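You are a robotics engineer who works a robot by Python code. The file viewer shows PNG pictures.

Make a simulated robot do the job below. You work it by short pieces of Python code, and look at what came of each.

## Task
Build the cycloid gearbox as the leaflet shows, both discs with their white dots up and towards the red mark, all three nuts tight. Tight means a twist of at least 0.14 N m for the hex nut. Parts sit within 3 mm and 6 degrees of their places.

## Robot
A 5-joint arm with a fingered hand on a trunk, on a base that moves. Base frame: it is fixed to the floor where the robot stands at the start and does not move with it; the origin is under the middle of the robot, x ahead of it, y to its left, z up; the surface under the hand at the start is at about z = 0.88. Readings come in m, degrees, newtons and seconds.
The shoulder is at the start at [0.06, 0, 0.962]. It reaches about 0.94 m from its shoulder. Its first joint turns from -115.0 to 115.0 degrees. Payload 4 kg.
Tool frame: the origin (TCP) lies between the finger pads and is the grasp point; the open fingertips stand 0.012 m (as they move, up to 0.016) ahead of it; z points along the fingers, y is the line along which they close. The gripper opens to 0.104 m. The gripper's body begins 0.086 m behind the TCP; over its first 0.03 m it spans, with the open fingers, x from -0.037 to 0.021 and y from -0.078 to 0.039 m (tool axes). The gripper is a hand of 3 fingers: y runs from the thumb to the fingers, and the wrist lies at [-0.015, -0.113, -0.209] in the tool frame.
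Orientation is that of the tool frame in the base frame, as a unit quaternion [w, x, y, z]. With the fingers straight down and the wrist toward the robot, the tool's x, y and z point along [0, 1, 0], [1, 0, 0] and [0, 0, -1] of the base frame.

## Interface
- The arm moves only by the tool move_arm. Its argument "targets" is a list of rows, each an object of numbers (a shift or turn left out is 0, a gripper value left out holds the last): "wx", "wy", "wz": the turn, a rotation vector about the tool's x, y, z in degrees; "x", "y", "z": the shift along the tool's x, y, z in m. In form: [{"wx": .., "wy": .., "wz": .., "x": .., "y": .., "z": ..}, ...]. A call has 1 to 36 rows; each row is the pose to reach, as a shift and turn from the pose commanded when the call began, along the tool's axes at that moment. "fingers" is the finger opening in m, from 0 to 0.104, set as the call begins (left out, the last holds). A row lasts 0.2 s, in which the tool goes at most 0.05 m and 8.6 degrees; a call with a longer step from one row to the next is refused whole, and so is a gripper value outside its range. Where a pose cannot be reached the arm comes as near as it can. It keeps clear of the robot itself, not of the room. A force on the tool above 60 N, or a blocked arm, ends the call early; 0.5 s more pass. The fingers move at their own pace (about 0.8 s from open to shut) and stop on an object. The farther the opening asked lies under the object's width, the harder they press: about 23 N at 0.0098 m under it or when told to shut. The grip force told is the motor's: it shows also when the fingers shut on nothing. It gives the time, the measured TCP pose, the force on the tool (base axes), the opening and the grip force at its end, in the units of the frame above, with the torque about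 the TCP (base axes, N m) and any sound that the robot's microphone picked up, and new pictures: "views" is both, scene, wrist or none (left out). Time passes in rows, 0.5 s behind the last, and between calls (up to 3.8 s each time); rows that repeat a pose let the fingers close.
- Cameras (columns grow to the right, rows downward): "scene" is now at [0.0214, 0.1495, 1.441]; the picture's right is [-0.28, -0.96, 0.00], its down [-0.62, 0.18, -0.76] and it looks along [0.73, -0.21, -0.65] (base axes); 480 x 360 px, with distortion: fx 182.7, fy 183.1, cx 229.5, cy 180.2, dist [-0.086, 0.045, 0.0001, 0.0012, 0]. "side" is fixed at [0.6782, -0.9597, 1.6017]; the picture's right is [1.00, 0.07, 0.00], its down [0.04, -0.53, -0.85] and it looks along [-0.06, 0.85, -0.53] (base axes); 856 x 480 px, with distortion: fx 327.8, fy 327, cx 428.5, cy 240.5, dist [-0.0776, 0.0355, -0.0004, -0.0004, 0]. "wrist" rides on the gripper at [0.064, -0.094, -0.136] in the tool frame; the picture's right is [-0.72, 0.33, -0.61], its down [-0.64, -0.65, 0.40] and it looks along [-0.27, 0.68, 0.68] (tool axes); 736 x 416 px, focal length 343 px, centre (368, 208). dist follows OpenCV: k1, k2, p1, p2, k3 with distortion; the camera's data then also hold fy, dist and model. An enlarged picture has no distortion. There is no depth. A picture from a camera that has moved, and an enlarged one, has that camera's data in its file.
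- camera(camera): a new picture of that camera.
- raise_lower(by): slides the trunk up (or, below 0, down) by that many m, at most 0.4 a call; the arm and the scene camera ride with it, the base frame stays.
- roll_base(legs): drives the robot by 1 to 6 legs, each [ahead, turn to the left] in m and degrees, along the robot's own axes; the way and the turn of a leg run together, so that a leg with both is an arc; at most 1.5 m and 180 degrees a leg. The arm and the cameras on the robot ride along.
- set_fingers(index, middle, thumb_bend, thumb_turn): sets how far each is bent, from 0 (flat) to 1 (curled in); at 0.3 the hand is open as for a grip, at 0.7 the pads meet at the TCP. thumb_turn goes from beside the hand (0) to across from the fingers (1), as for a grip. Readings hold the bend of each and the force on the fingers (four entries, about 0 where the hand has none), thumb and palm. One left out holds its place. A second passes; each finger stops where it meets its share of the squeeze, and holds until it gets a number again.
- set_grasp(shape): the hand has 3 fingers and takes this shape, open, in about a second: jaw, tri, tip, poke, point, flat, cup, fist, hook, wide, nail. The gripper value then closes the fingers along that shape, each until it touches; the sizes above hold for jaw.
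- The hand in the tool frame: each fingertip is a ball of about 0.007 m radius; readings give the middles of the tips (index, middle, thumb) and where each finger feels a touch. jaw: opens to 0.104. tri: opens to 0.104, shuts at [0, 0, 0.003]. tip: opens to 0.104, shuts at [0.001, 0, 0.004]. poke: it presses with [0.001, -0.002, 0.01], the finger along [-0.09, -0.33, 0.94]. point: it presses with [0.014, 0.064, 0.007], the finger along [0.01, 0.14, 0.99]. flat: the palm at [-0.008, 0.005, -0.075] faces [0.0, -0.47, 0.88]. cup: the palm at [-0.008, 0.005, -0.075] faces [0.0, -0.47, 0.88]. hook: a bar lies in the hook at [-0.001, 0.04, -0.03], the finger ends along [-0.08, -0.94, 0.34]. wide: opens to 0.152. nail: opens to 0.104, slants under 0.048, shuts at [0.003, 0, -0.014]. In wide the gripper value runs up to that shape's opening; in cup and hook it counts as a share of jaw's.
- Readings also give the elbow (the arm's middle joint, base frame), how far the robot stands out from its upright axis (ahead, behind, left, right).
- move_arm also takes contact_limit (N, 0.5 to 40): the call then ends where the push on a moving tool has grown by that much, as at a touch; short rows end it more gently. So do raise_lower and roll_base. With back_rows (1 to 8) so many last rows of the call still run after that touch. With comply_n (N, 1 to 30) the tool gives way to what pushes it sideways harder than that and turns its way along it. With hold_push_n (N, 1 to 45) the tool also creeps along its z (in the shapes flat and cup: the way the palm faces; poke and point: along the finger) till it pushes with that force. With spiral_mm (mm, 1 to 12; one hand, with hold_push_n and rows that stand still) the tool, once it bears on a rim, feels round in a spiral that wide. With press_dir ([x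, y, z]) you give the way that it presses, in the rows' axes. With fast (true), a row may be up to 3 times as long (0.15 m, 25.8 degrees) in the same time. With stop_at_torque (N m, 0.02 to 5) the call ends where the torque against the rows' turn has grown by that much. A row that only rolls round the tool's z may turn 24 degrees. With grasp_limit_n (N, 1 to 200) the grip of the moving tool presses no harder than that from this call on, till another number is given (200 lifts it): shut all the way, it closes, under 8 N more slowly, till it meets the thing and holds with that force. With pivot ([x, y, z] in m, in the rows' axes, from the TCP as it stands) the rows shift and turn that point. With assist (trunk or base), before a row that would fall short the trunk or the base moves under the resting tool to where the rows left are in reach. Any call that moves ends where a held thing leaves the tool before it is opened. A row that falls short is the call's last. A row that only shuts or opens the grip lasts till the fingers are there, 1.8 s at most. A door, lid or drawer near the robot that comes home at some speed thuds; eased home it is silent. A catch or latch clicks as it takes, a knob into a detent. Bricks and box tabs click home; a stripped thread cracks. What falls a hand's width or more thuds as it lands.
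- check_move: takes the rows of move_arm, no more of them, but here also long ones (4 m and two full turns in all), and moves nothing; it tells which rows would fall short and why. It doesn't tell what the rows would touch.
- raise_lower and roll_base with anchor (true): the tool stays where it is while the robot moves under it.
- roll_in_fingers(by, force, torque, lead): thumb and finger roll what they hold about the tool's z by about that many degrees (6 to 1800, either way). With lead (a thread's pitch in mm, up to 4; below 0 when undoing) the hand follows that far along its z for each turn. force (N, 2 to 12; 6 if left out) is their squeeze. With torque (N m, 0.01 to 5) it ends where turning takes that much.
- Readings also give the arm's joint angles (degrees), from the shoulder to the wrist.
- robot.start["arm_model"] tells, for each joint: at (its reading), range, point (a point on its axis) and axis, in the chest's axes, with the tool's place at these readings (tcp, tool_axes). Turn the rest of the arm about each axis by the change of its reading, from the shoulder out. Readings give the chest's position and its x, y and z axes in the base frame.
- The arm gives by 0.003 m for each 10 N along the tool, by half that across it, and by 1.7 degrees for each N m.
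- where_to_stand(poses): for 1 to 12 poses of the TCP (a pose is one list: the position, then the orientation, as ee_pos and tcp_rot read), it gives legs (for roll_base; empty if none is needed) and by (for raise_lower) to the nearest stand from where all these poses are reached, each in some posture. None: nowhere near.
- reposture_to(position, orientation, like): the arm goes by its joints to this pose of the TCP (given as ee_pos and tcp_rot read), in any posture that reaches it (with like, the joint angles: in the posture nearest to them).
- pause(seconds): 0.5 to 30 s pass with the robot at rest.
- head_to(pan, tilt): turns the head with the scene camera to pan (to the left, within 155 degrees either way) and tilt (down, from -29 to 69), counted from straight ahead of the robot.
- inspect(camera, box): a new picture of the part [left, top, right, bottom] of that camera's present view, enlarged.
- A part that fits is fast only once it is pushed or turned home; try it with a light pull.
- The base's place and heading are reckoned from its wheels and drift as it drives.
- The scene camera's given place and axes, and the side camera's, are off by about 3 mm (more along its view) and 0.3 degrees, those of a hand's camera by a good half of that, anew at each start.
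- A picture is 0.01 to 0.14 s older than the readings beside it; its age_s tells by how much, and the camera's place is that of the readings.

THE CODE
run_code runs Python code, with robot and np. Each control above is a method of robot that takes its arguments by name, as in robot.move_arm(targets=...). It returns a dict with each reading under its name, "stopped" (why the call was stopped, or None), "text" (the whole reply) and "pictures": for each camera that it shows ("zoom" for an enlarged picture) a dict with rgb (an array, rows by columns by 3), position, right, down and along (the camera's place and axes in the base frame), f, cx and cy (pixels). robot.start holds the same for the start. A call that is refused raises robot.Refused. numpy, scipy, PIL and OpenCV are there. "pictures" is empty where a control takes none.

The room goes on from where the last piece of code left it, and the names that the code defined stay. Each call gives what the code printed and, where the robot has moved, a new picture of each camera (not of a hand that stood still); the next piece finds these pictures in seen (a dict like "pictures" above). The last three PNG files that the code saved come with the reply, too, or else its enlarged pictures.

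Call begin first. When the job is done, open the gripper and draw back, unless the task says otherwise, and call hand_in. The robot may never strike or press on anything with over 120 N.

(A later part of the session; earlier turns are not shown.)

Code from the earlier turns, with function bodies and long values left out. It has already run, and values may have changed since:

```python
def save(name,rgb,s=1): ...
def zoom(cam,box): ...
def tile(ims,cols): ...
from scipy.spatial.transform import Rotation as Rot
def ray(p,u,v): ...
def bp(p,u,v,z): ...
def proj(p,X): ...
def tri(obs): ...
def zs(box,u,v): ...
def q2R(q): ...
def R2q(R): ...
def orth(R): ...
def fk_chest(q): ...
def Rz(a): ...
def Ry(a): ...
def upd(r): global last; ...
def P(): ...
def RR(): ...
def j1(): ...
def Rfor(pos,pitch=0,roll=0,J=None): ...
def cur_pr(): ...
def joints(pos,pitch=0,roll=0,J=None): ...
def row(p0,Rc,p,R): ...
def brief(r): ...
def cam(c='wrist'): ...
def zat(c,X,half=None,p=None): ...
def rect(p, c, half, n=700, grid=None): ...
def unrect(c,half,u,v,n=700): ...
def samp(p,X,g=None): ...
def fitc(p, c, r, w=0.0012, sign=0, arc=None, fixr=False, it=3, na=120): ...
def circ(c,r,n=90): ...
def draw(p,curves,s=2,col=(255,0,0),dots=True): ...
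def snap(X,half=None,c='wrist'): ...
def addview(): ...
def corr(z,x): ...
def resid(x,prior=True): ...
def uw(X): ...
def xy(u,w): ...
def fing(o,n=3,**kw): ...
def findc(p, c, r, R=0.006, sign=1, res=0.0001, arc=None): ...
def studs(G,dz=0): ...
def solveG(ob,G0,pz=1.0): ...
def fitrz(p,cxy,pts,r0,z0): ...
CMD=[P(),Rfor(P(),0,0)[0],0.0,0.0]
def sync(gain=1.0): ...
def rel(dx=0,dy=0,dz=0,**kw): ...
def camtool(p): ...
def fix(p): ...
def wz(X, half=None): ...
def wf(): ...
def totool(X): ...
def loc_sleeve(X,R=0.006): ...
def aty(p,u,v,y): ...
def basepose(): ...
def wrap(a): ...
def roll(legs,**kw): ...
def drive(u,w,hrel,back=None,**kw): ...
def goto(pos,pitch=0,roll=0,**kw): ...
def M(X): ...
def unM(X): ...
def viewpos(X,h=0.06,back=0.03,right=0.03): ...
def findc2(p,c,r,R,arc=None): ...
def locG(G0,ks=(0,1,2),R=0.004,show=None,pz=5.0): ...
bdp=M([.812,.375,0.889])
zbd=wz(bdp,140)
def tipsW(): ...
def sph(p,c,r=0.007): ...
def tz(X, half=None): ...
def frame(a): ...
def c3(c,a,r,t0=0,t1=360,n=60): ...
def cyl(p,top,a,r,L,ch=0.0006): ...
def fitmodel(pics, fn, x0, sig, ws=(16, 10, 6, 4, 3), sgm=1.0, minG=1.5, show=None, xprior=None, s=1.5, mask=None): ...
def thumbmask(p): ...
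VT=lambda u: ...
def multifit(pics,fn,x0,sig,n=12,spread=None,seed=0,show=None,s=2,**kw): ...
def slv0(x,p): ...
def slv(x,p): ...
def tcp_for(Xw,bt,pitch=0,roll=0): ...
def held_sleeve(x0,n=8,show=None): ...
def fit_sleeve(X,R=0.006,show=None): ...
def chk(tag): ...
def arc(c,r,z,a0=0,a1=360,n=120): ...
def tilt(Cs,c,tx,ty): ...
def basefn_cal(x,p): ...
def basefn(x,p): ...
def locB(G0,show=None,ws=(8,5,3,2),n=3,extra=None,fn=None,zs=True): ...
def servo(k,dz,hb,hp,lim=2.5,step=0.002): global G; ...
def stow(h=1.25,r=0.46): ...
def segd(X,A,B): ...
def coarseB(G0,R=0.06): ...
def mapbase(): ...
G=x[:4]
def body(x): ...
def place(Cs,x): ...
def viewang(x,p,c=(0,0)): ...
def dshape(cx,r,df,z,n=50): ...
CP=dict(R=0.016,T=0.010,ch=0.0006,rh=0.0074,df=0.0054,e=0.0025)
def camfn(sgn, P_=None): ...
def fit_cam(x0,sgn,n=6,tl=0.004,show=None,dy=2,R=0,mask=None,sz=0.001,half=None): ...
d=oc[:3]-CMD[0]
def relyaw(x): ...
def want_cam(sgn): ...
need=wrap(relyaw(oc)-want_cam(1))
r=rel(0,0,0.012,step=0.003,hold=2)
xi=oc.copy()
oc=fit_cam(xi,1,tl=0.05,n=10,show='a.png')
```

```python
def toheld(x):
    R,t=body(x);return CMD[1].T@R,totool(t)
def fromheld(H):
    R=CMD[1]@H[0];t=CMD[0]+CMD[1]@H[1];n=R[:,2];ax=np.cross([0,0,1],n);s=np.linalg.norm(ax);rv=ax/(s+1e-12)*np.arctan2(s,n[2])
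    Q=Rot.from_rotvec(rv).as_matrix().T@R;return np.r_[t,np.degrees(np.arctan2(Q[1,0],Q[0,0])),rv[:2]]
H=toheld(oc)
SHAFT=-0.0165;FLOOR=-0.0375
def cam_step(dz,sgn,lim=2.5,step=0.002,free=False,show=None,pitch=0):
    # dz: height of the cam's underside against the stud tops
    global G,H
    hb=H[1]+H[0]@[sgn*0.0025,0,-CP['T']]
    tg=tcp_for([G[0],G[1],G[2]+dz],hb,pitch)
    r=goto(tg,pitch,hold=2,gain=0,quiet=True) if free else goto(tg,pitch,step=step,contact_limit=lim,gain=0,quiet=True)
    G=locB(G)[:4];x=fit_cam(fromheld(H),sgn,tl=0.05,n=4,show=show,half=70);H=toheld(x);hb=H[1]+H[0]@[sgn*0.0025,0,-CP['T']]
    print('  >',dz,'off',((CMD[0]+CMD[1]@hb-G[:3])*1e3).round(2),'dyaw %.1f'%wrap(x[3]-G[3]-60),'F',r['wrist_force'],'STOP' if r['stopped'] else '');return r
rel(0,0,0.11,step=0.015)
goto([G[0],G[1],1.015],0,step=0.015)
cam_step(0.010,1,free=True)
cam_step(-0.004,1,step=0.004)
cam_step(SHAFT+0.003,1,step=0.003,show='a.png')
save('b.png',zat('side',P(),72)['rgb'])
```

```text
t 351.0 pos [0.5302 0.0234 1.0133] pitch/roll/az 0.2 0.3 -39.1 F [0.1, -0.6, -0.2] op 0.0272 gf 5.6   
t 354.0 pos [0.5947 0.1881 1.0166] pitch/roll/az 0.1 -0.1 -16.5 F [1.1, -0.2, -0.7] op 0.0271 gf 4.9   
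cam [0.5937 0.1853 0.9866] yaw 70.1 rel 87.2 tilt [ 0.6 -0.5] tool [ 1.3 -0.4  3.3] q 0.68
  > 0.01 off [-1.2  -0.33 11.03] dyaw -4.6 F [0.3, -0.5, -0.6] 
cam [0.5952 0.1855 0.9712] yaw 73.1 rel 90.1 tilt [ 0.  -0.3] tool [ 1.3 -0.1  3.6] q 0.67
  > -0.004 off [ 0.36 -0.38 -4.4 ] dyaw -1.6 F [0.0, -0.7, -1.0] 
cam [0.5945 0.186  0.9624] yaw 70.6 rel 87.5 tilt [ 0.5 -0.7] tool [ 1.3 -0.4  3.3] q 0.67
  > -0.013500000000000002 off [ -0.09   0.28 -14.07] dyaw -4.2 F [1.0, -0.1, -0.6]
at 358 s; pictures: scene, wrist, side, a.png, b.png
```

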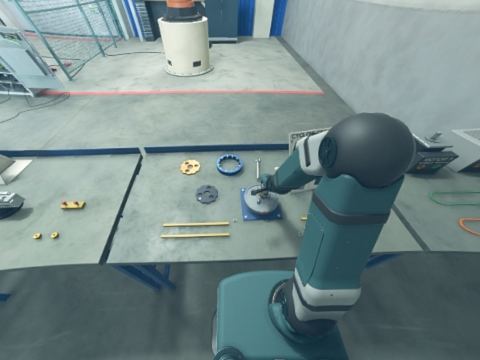

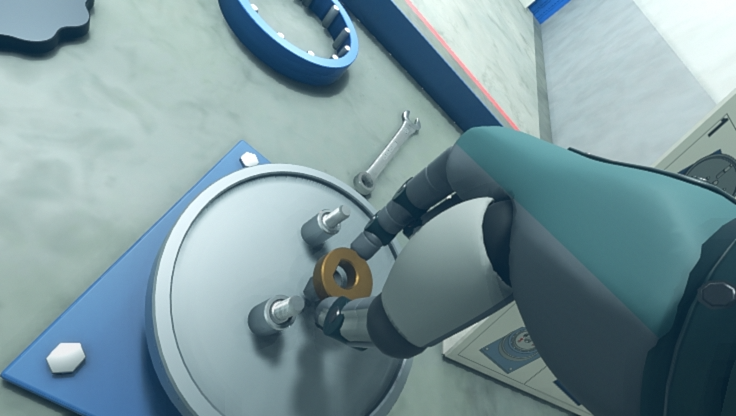

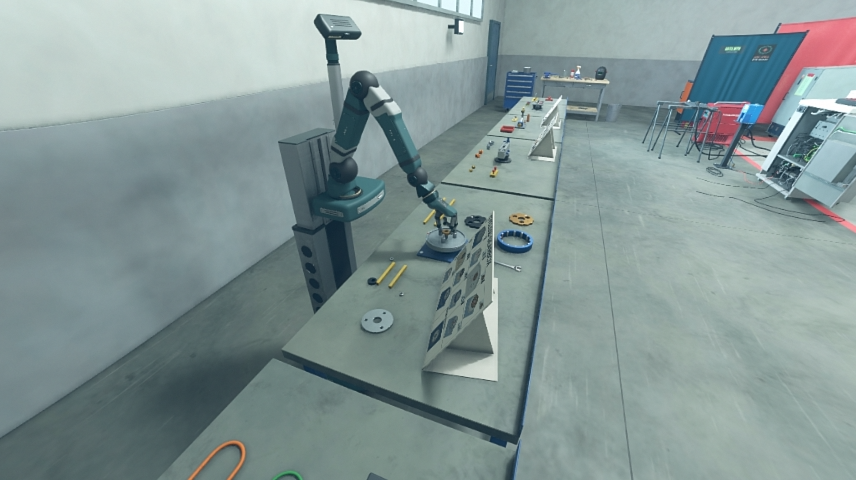

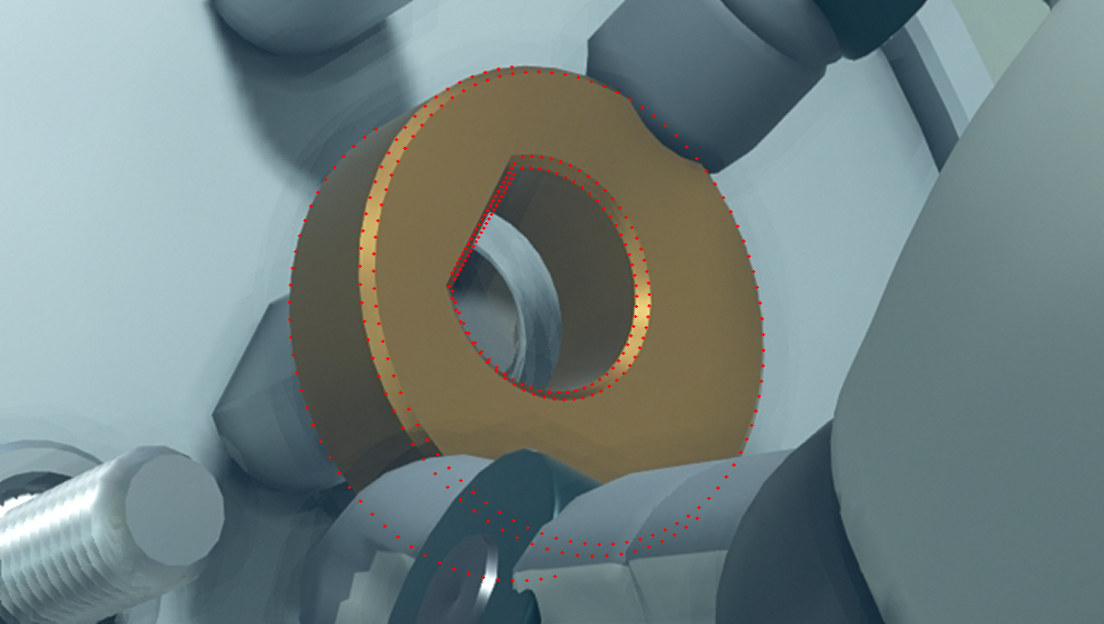

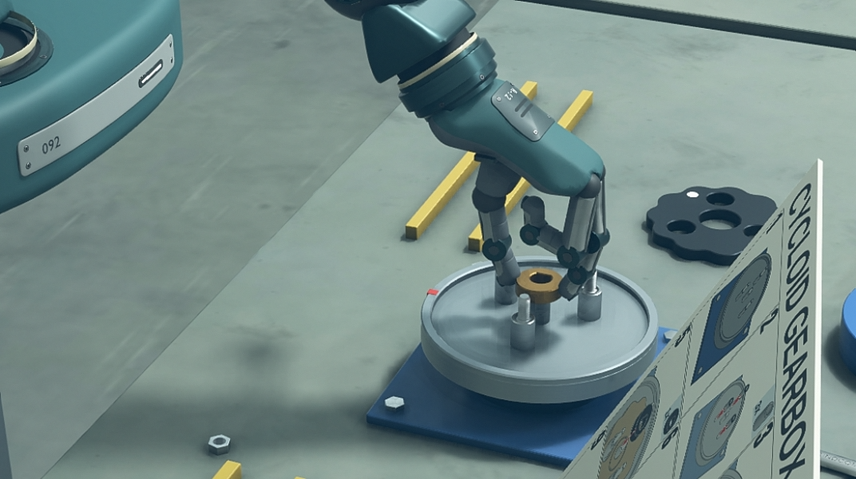

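```python
for dz in (SHAFT+0.0005,SHAFT-0.003,SHAFT-0.008,SHAFT-0.014,FLOOR+0.002):
    r=cam_step(dz,1,lim=3,step=0.0015,show='a.png')
    if r['stopped']: break
```

```text
cam [0.5946 0.1858 0.9606] yaw 70.6 rel 87.6 tilt [ 0.5 -0.5] tool [ 1.3 -0.4  3.2] q 0.68
  > -0.016 off [ -0.18   0.42 -15.16] dyaw -4.1 F [-0.6, 0.2, -1.3] 
cam [0.5948 0.1853 0.956 ] yaw 70.0 rel 87.0 tilt [ 0.1 -0.8] tool [ 1.3 -0.4  3.4] q 0.67
  > -0.0195 off [  0.27   0.4  -19.8 ] dyaw -4.7 F [-0.7, -0.3, -0.7] 
cam [0.5949 0.1854 0.9508] yaw 70.3 rel 87.4 tilt [-0.5 -0.7] tool [ 1.9 -0.2  3.9] q 0.65
  > -0.0245 off [  0.41   0.11 -25.44] dyaw -4.3 F [-0.8, 0.8, -0.8] 
cam [0.5945 0.1848 0.9453] yaw 73.2 rel 90.3 tilt [ 0.  -1.4] tool [1.4 0.1 4.4] q 0.54
  > -0.0305 off [ -0.01  -0.2  -30.99] dyaw -1.4 F [0.6, 0.6, 0.2] 
cam [0.5945 0.185  0.9409] yaw 73.1 rel 90.1 tilt [-0.7 -1.3] tool [1.4 0.  4.2] q 0.56
  > -0.0355 off [ -0.06  -0.15 -35.28] dyaw -1.6 F [-0.7, 0.2, -0.2]
at 363 s; pictures: scene, wrist, side, a.png
```

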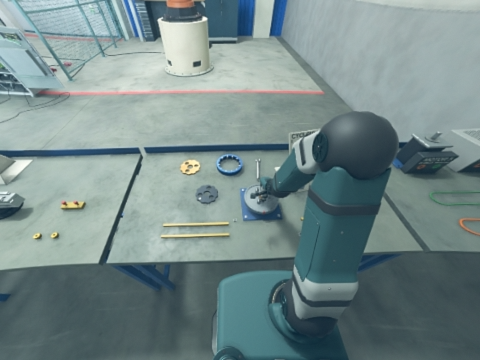

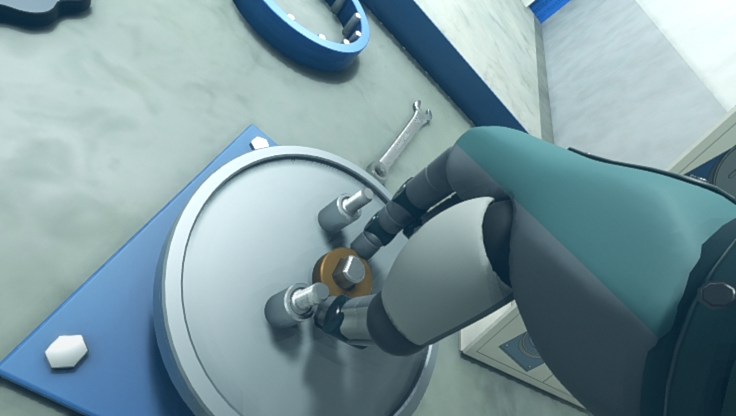

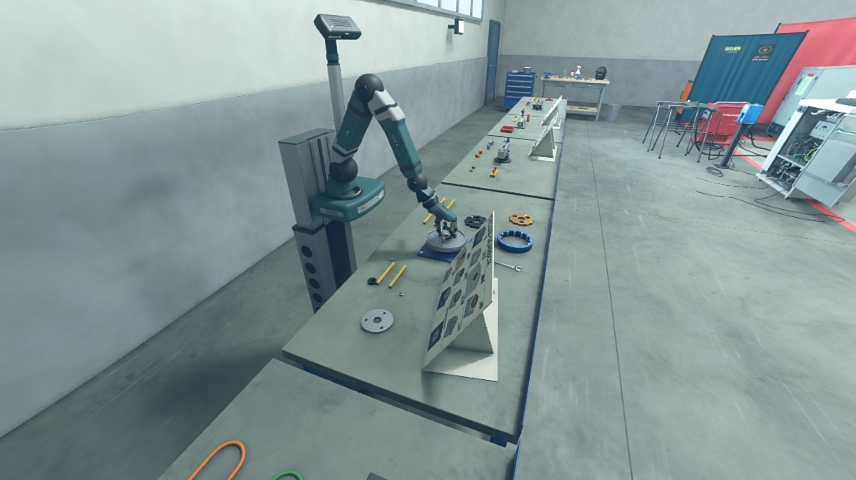

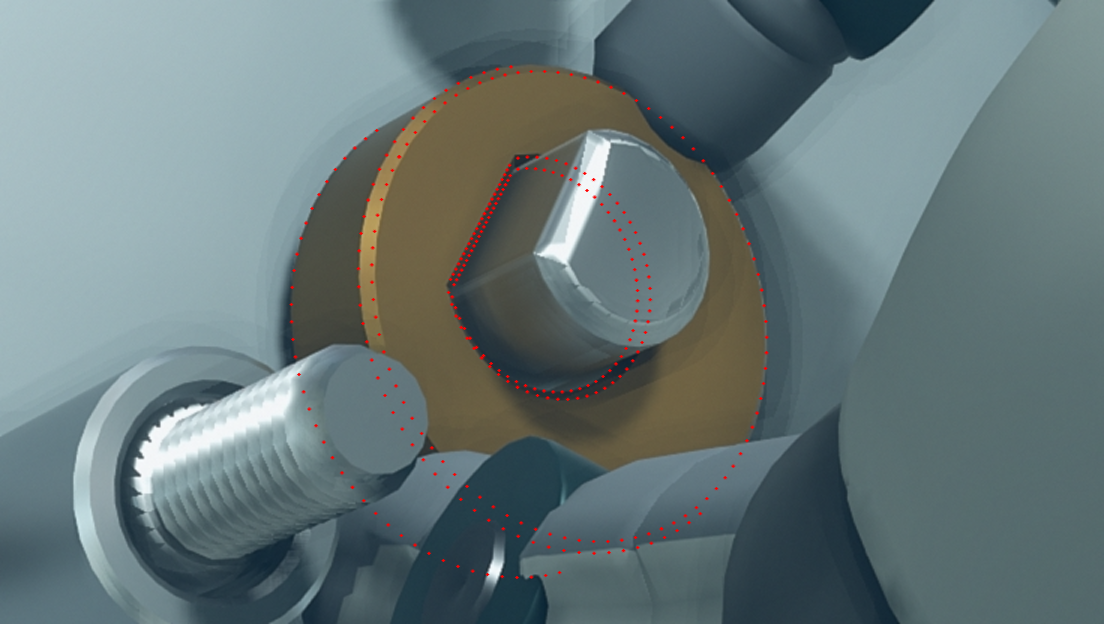

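```python
r=rel(0,0,-0.002,step=0.001,contact_limit=2.5)
r=fing(0.038,5);brief(r);print(r['finger forces'])
r=rel(0,0,0.045,step=0.006,contact_limit=4)
goto(viewpos(G[:3]),0,hold=2)
G=locB(G)[:4];f=np.radians(G[3]+60)
x=fit_cam([G[0]-0.0025*np.cos(f),G[1]-0.0025*np.sin(f),G[2]+FLOOR+0.0097,G[3]+60,0,0],1,tl=0.02,sz=0.002,show='a.png');print((x[:3]-G[:3])*1e3,x[3]-G[3]-60)
odp=M([1.024,.417,0.889]);print(joints(odp))
goto(M([0.85,0.28,1.07]),-10)
goto(odp+[-0.06,-0.06,0.15],-8,hold=2);zod=wz(odp,140)
save('b.png',rect(zod,odp,0.075,750,0.01))
```

```text
t 363.5 pos [0.5935 0.1857 0.9435] pitch/roll/az -0.0 0.1 -16.8 F [-0.6, 0.2, -0.4] op 0.0249 gf 4.6   
t 365.2 pos [0.5934 0.1858 0.9435] pitch/roll/az -0.0 0.1 -16.8 F [0.06, -0.02, 0.2] op 0.0361 gf 0.1   
[0.0, 0.0, 0.0, 0.0, 0.0, 0.1]
t 367.4 pos [0.5951 0.1853 0.9874] pitch/roll/az 0.1 0.1 -16.8 F [-0.5, 0.2, 0.9] op 0.0361 gf 0.1   
t 368.5 pos [0.558  0.1676 1.0271] pitch/roll/az -0.2 -0.1 -20.7 F [-0.28, -0.12, 0.34] op 0.0361 gf 0.1   
cam [0.596  0.185  0.9384] yaw 73.2 rel 94.0 tilt [-0.3 -0.6] tool [29.9 29.3 88.2] q 0.71
[ -0.3625  -2.6955 -27.7558] -1.5647858488325426
[11.6782 73.1195 43.2559 26.6246  0.    ]
t 370.7 pos [0.7646 0.3279 1.0698] pitch/roll/az -10.3 0.1 1.4 F [-0.3, 0.8, -0.2] op 0.0361 gf 0.1   
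t 372.2 pos [0.8722 0.4123 1.0413] pitch/roll/az -8.2 0.3 8.1 F [0.46, -0.04, 0.32] op 0.0361 gf 0.0
at 372 s; pictures: scene, wrist, side, a.png, b.png
```

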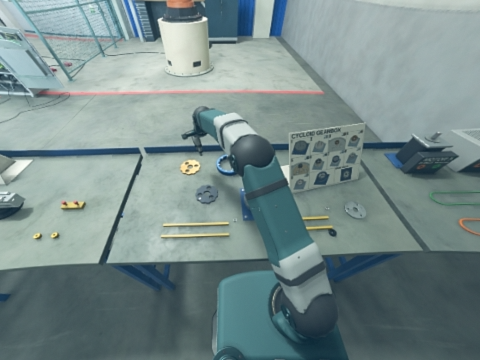

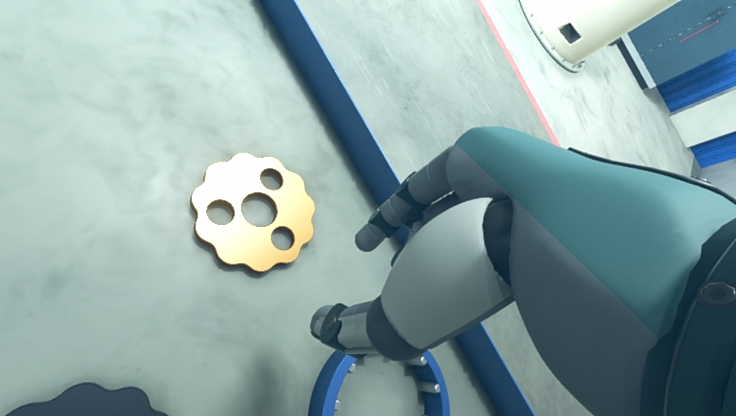

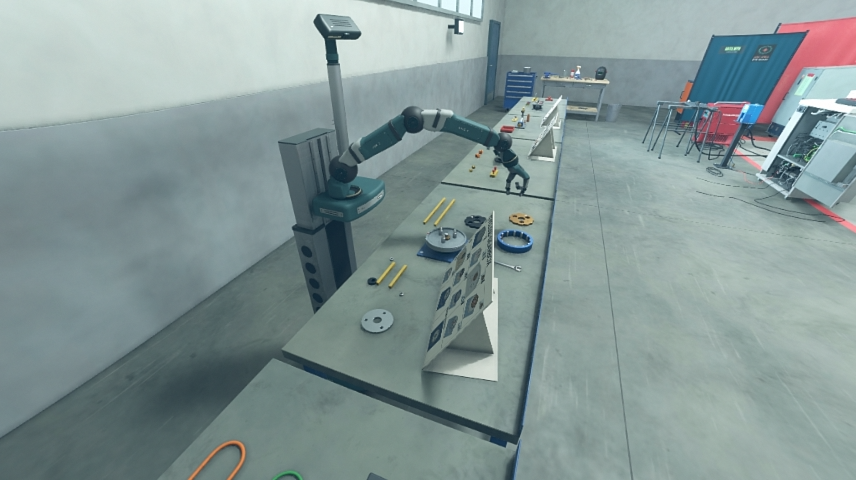

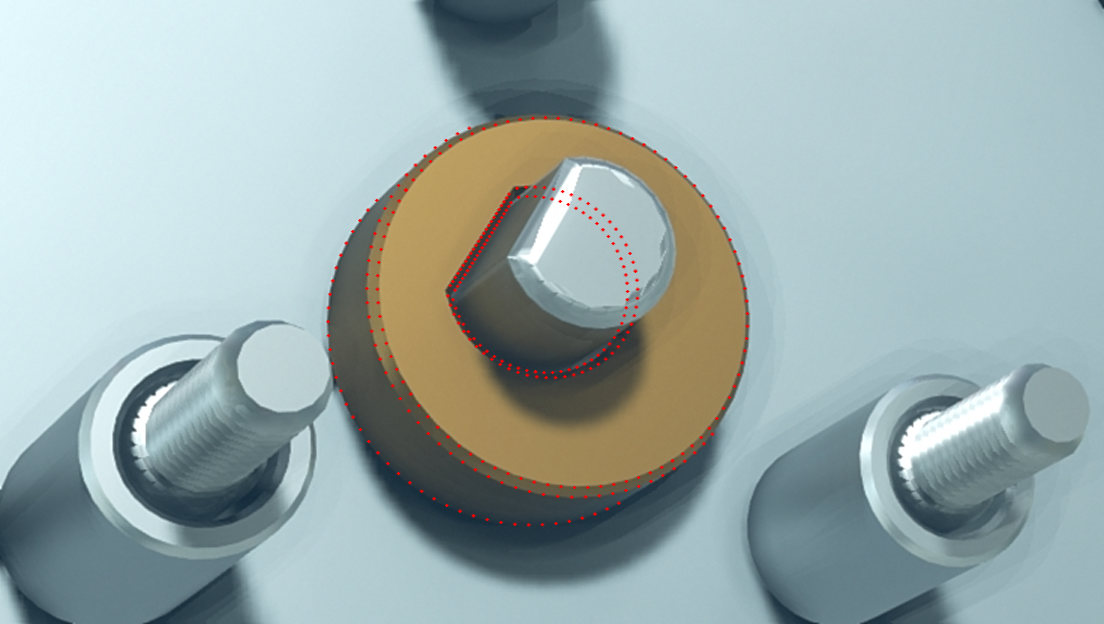

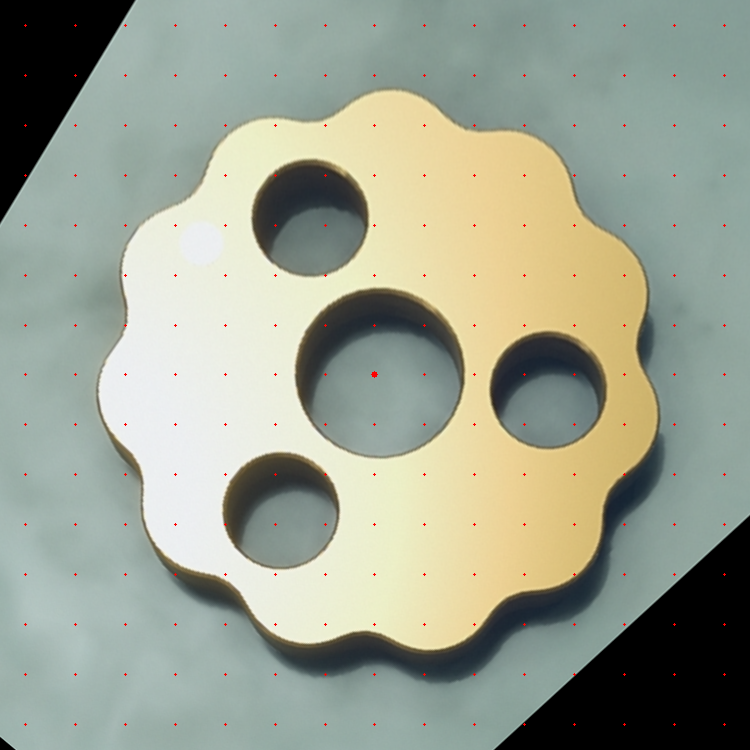

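```python
DP=dict(T=0.008,ch=0.0005,rc=0.0165,rh=0.0113,R=0.058,rp=0.0042)
def outline(R,rp,ph,z,n=330):
    t=np.linspace(0,2*np.pi,n,endpoint=False);e=0.0025
    X=np.stack([R*np.cos(t)-e*np.cos(12*t),R*np.sin(t)-e*np.sin(12*t)],1);D_=np.stack([-R*np.sin(t)+12*e*np.sin(12*t),R*np.cos(t)-12*e*np.cos(12*t)],1)
    N=np.stack([D_[:,1],-D_[:,0]],1);N/=np.linalg.norm(N,axis=1)[:,None];X=X-rp*N
    return np.c_[X,np.full(n,z)]@Rz(ph).T
def discfn(sgn,dot=True):
    # local +x points to the white dot; sgn +1 orange, -1 black
    def fn(x,p):
        d=dict(DP)
        if len(x)>6: d.update(zip(('T','rc','rh','R','rp'),x[6:]))
        Cs=[outline(d['R'],d['rp'],90*sgn,-d['ch'])]
        hs=[(np.zeros(2),d['rc'])]+[(0.034*np.array([np.cos(a),np.sin(a)]),d['rh']) for a in np.radians([-30,90,210])]
        for c,r in hs:
            a,dd=viewang(x,p,c);Cs+=[arc(c,r+d['ch'],0,a+70,a+290,36),arc(c,r,-d['ch'],a-60,a+60,20)]
            Cs+=[arc(c,r,-d['T']+d['ch'],a+130,a+230,16)]
        if dot: Cs+=[arc([0.0435,0],0.0045,0,n=24)]
        return place(Cs,x)
    return fn
c,sc=findc(zod,odp,0.0168,0.008,0);print(c)
x,q=multifit([zod],discfn(1),np.r_[c,54,0,0,0.008,0.0165,0.0113,0.058,0.0042],[.001,.001,.0005,3,.003,.003,.002,.0005,.0005,.002,.002],n=8,spread=[.0003,.0003,0,.5,0,0,.001,.0001,.0001,0,.0002],ws=(8,5,3,2),minG=1.5,show='a.png')
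print(x[:6],x[6:]*1e3,q);od=x[:6].copy()
bdp0=np.array([zbd['cp'][0],zbd['cp'][1],0]);c,sc=findc(zbd,bdp,0.0168,0.008,0)
x,q=multifit([zbd],discfn(-1),np.r_[c,115.3,0,0,0.008,0.0165,0.0113,0.058,0.0042],[.001,.001,.0005,3,.003,.003,.002,.0005,.0005,.002,.002],n=8,spread=[.0003,.0003,0,.5,0,0,.001,.0001,.0001,0,.0002],ws=(8,5,3,2),minG=1.5)
print(x[:6],x[6:]*1e3,q)
goto(M([0.62,0.10,1.22]),0)
ims=[]
upd(robot.set_grasp(shape='wide'))
for o in (0.152,0.135,0.12,0.108):
    r=fing(o,4);print('wide',o,r['opening'],r['fingertips'],r['bend'])
    if o in (0.152,0.108): ims.append(zat('side',P()+[0,0,0.05],72)['rgb'][:,170:686])
r=upd(robot.set_grasp(shape='point'));print('point',r['fingertips']);ims.append(zat('side',P()+[0,0,0.05],72)['rgb'][:,170:686])
save('b.png',tile(ims,3))
```

```text
[0.9321 0.4711 0.889 ]
[ 0.9324  0.4712  0.889  54.2675  0.0012 -0.0021] [ 9.4561 16.4018 11.1673 59.3564  5.2654] 0.8613707165109035
[  0.8073   0.3694   0.8887 115.92    -0.0012   0.0009] [-0.1145 16.464  11.192  58.9088  5.1445] 0.8909657320872274
t 375.9 pos [0.5412 0.139  1.2162] pitch/roll/az -0.1 -0.0 -25.1 F [0.0, -0.7, -0.1] op 0.0361 gf 0.0   
wide 0.152 0.1516 [[0.0064, 0.0828, -0.0153], [-0.0111, 0.0831, -0.0128], [-0.0003, -0.0826, -0.0144]] [0.14, 0.16, 0.0, 1.0]
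wide 0.135 0.1355 [[0.006, 0.0745, -0.0062], [-0.0108, 0.0741, -0.0058], [0.0005, -0.0749, -0.0064]] [0.21, 0.21, 0.0, 1.0]
wide 0.12 0.1186 [[0.0066, 0.0658, -0.0015], [-0.0111, 0.0673, -0.0001], [0.0004, -0.0677, -0.0035]] [0.27, 0.26, 0.05, 0.98]
wide 0.108 0.1077 [[0.006, 0.0609, 0.0018], [-0.0107, 0.0614, 0.0018], [-0.0009, -0.0625, 0.0003]] [0.29, 0.29, 0.35, 0.97]
point [[0.0144, 0.0671, -0.0012], [-0.0104, -0.0072, -0.0548], [0.0177, 0.033, -0.0269]]
at 384 s; pictures: scene, wrist, side, a.png, b.png
```

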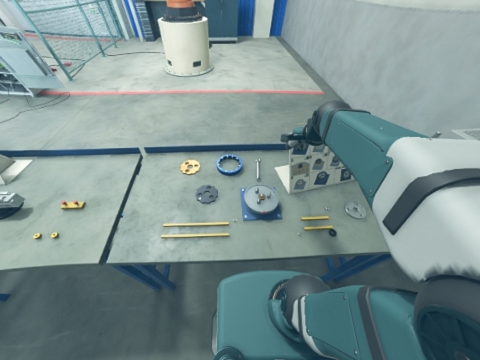

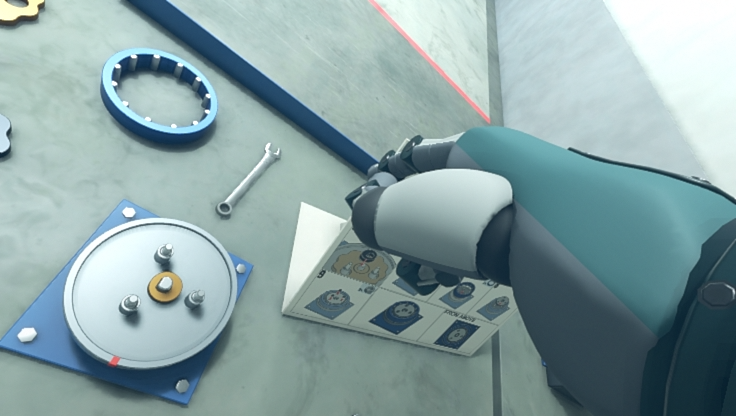

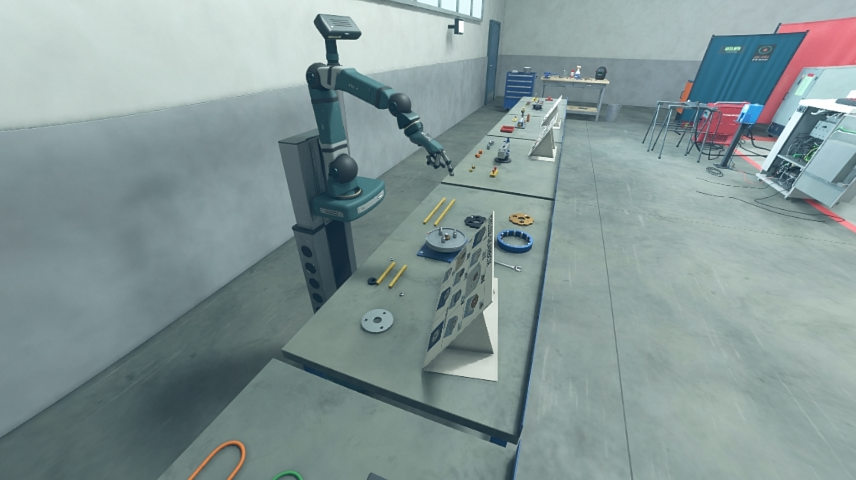

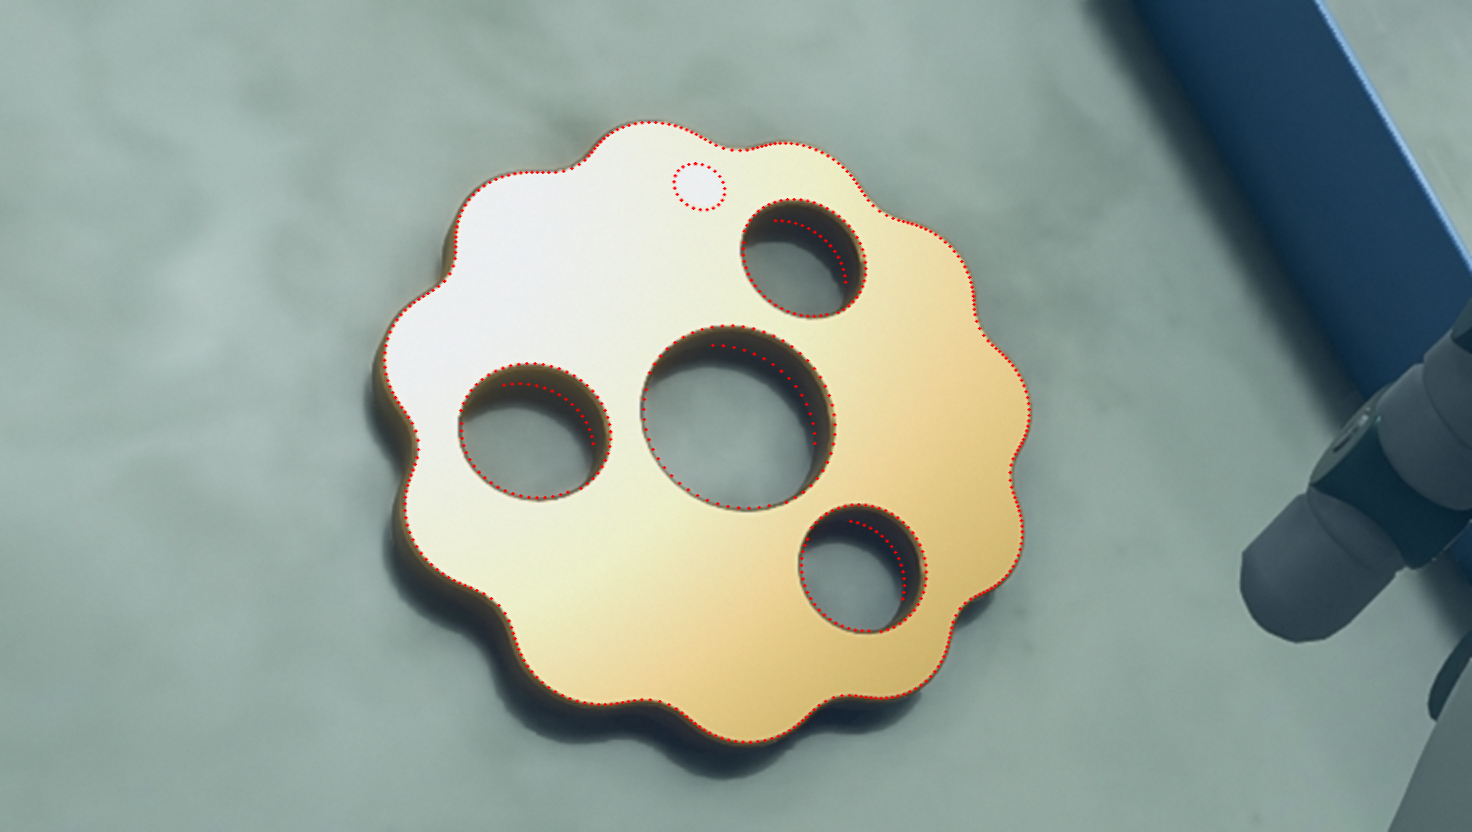

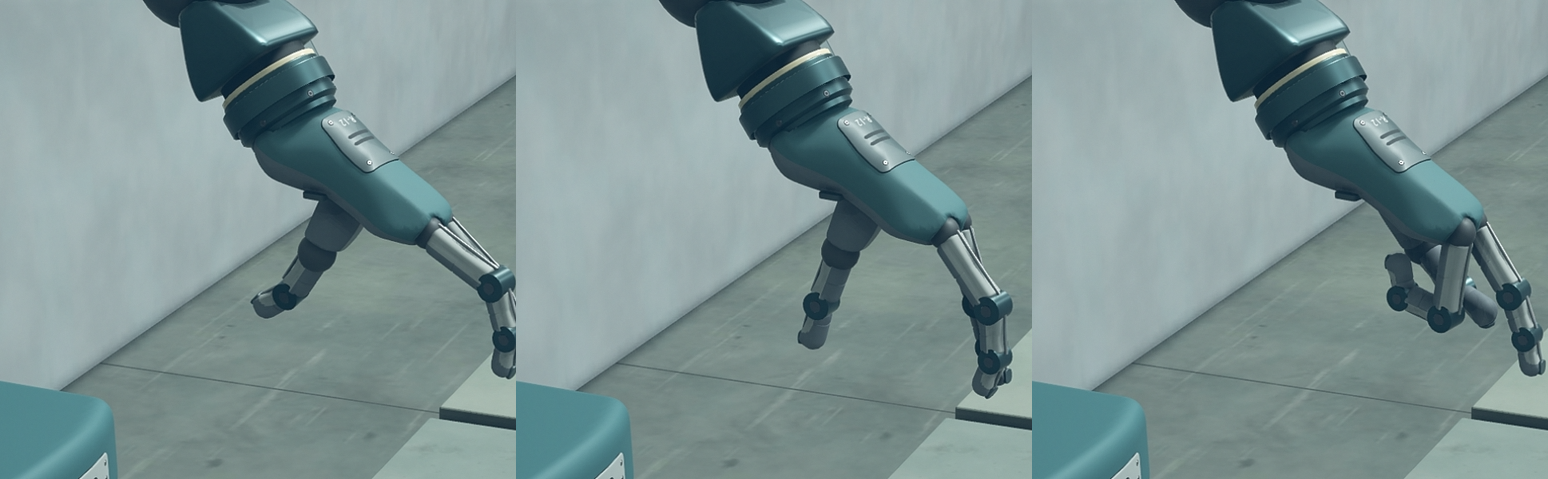

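```python
DP.update(T=0.0096,rc=0.01645,rh=0.0112,R=0.0591,rp=0.0052)
r=upd(robot.set_grasp(shape='poke'));print(r['fingertips'])
def fit_disc(x0,sgn,n=3,tl=0.004,show=None,R=0,dy=0,sz=0.001,half=None,pics=None,mask=None,ws=(12,8,5,3,2),quiet=False):
    x0=np.array(x0,float)
    if pics is None:
        p=fix(dict(f=343.1,cx=368.,cy=208.));uv=proj(p,arc(x0,0.06+R,x0[2]));hw=max(np.ptp(uv[:,0])/2,np.ptp(uv[:,1])/2*736/416)
        pics=[wz(x0[:3],min(max(hw,62),360) if half is None else half)]
    fn=discfn(sgn)
    if R>0:
        c,sc=findc(pics[0],x0[:3],0.0168,R,0,res=0.0002);x0[:2]=c[:2]
    if dy>0:
        best=None
        for a in np.arange(-dy,dy+1,4):
            xi=x0.copy();xi[3]+=a;o=fitmodel(pics,fn,xi,[.002,.002,sz,5,tl,tl],ws=(12,8,5),minG=1.2,mask=mask)
            if best is None or o[1]>best[1]: best=o
        x0=best[0]
    x,q=multifit(pics,fn,x0,[.002,.002,sz,3,tl,tl],n=n,spread=[.0004,.0004,0,.5,0,0],ws=ws,minG=1.2,show=show,s=1.5,mask=mask)
    if not quiet: print('disc',x[:3],'uw',uw(unM(x[:3])),'yaw %.2f rel %.2f tilt'%(x[3],wrap(x[3]-Rfor(x[:3])[1])%360),np.degrees(x[4:]).round(1),'tool',(totool(x[:3])*1e3).round(1),'q %.2f'%q)
    return x
def hole(x,k): return np.array(x[:3])+Rz(x[3]-30+120*k)@[0.034,0,0]
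PT=np.array(r['fingertips'][0])
h0=hole(od,0);print(joints(tcp_for(h0,PT,20),20))
goto(M([0.85,0.30,1.07]),10)
goto(tcp_for(h0+[0,0,0.03],PT,20),20,hold=2)
od=fit_disc(od,1,R=0.005,show='a.png')
save('b.png',zat('side',P(),72)['rgb'])
```

```text
[[0.0023, 0.004, 0.0043], [-0.0095, -0.0027, -0.0426], [0.0111, -0.0001, -0.0368]]
[12.0236 70.0418 58.0836 -5.1254  0.    ]
t 388.9 pos [0.7626 0.3478 1.0713] pitch/roll/az 10.1 0.0 3.4 F [0.5, 0.1, 0.3] op 0.0 gf 0.2   
t 391.6 pos [0.9589 0.4823 0.9194] pitch/roll/az 20.0 -0.4 12.0 F [0.28, -0.08, 0.11] op 0.0 gf 0.0   
disc [0.9325 0.4702 0.8908] uw [0.8523 0.7039] yaw 53.76 rel 42.24 tilt [ 0.3 -0.2] tool [ -6.  -36.8  18.7] q 0.61
at 392 s; pictures: scene, wrist, side, a.png, b.png
```

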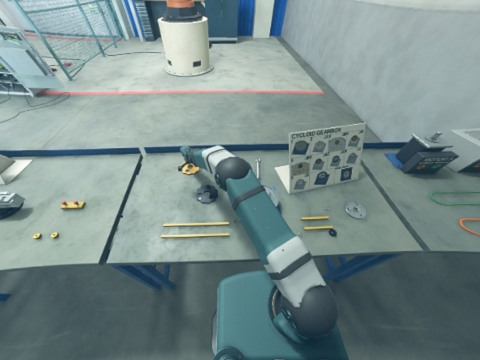

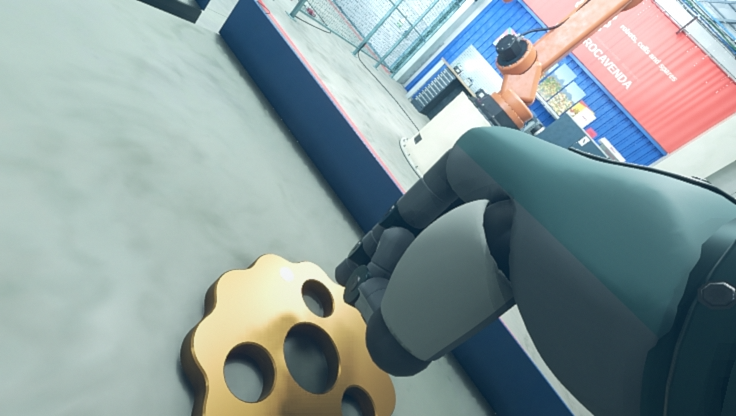

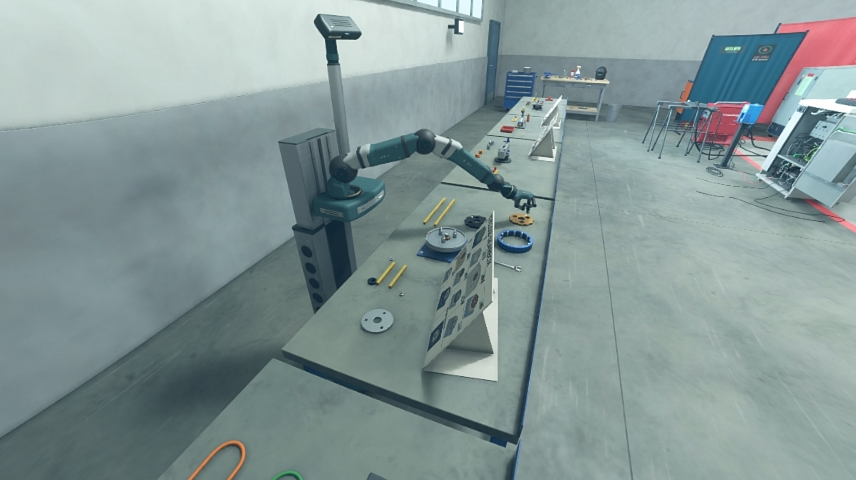

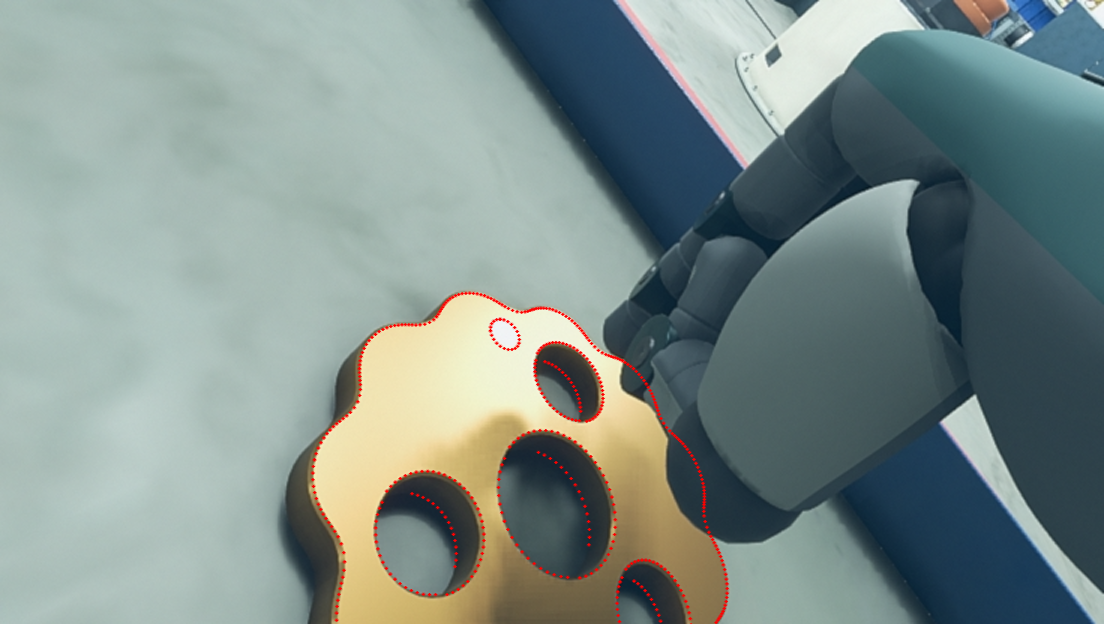

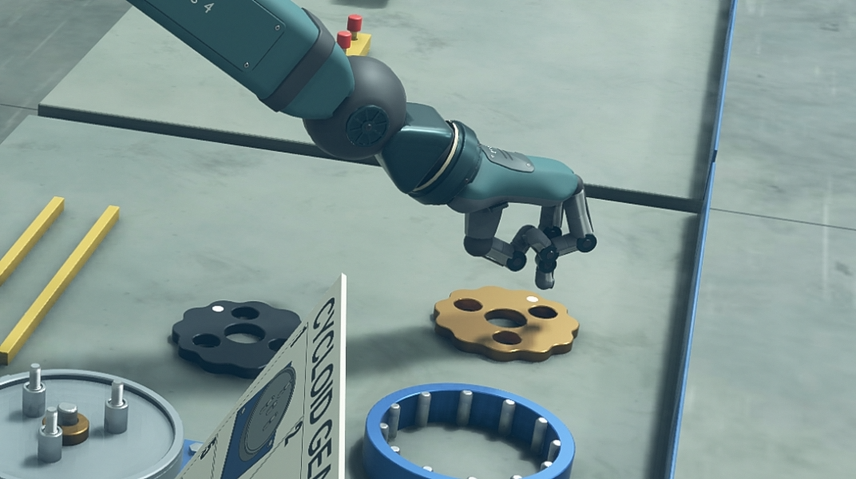

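```python
def follow(pts,pitch,roll=0,hold=0,**kw):
    pts=[np.array(p,float) for p in pts]
    for p in pts:
        q=joints(p,pitch,roll);assert q is not None and 14<q[2]<146 and q[1]>-17,(p,q)
    pts+=[pts[-1]]*hold
    while pts:
        ch,pts=pts[:36],pts[36:]
        r=upd(robot.move_arm(targets=[row(CMD[0],CMD[1],p,Rfor(p,pitch,roll)[0]) for p in ch],**kw))
        if r['stopped'] or 'out of reach' in r['text']: sync();print('stopped',r['stopped']);return r
        CMD[:]=[ch[-1],Rfor(ch[-1],pitch,roll)[0],pitch,roll]
    return r
ZF=0.879+0.0095;SLACK=0.0040;RIC=0.0425
def enter(x,k,pitch):
    h=hole(x,k)
    r=goto(tcp_for([h[0],h[1],ZF+0.012],PT,pitch),pitch,step=0.01,quiet=True,gain=0)
    r=goto(tcp_for([h[0],h[1],ZF],PT,pitch),pitch,step=0.002,contact_limit=2.5,gain=0);return r
def drag(x,k,ang,pitch,ds=0.003,lim=6):
    c=np.array(x[:3]);h=hole(x,k);e=(h-c)/0.034;ic=c-RIC*e;Rr=RIC+0.034;sg=np.sign(ang)
    n=int(np.ceil(abs(np.radians(ang))*Rr/ds));pts=[]
    for a in np.linspace(0,ang,n+1):
        ee=Rz(a)@e;t=sg*Rz(90)@ee;f=ic+Rr*ee+SLACK*t;f[2]=ZF;pts.append(tcp_for(f,PT,pitch))
    r=follow(pts,pitch,hold=2,contact_limit=lim);print('F',r.get('mean force'),r['finger forces'],r.get('touch'))
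    y=np.array(x,float);y[:3]=ic+RIC*(Rz(ang)@e);y[3]+=ang;return y
od[2]=0.889
r=enter(od,0,14);print(r['finger forces'])
if not r['stopped']:
    y=drag(od,0,35,14);print(y)
    od=fit_disc(y,1,R=0.01,dy=12,show='a.png')
    save('b.png',zat('side',P(),72)['rgb'])
```

```text
t 394.2 pos [0.9602 0.4799 0.8909] pitch/roll/az 13.7 -0.1 11.8 F [0.7, -0.9, 0.0] op 0.0 gf 0.1   
[0.1, 0.1, 0.0, 0.1, 0.1, 0.1]
F [1.22, -0.26, -0.06] [1.6, 0.0, 0.1, 0.0, 0.1, 0.0] [[0.0047, -0.0053, 0.0014], None, None]
[ 0.9157  0.4894  0.889  88.7596  0.0059 -0.0037]
disc [0.909  0.4933 0.8899] uw [0.8236 0.7202] yaw 78.26 rel 64.68 tilt [ 0.1 -0.2] tool [-18.6 -22.   -3.7] q 0.52
at 398 s; pictures: scene, wrist, side, a.png, b.png
```

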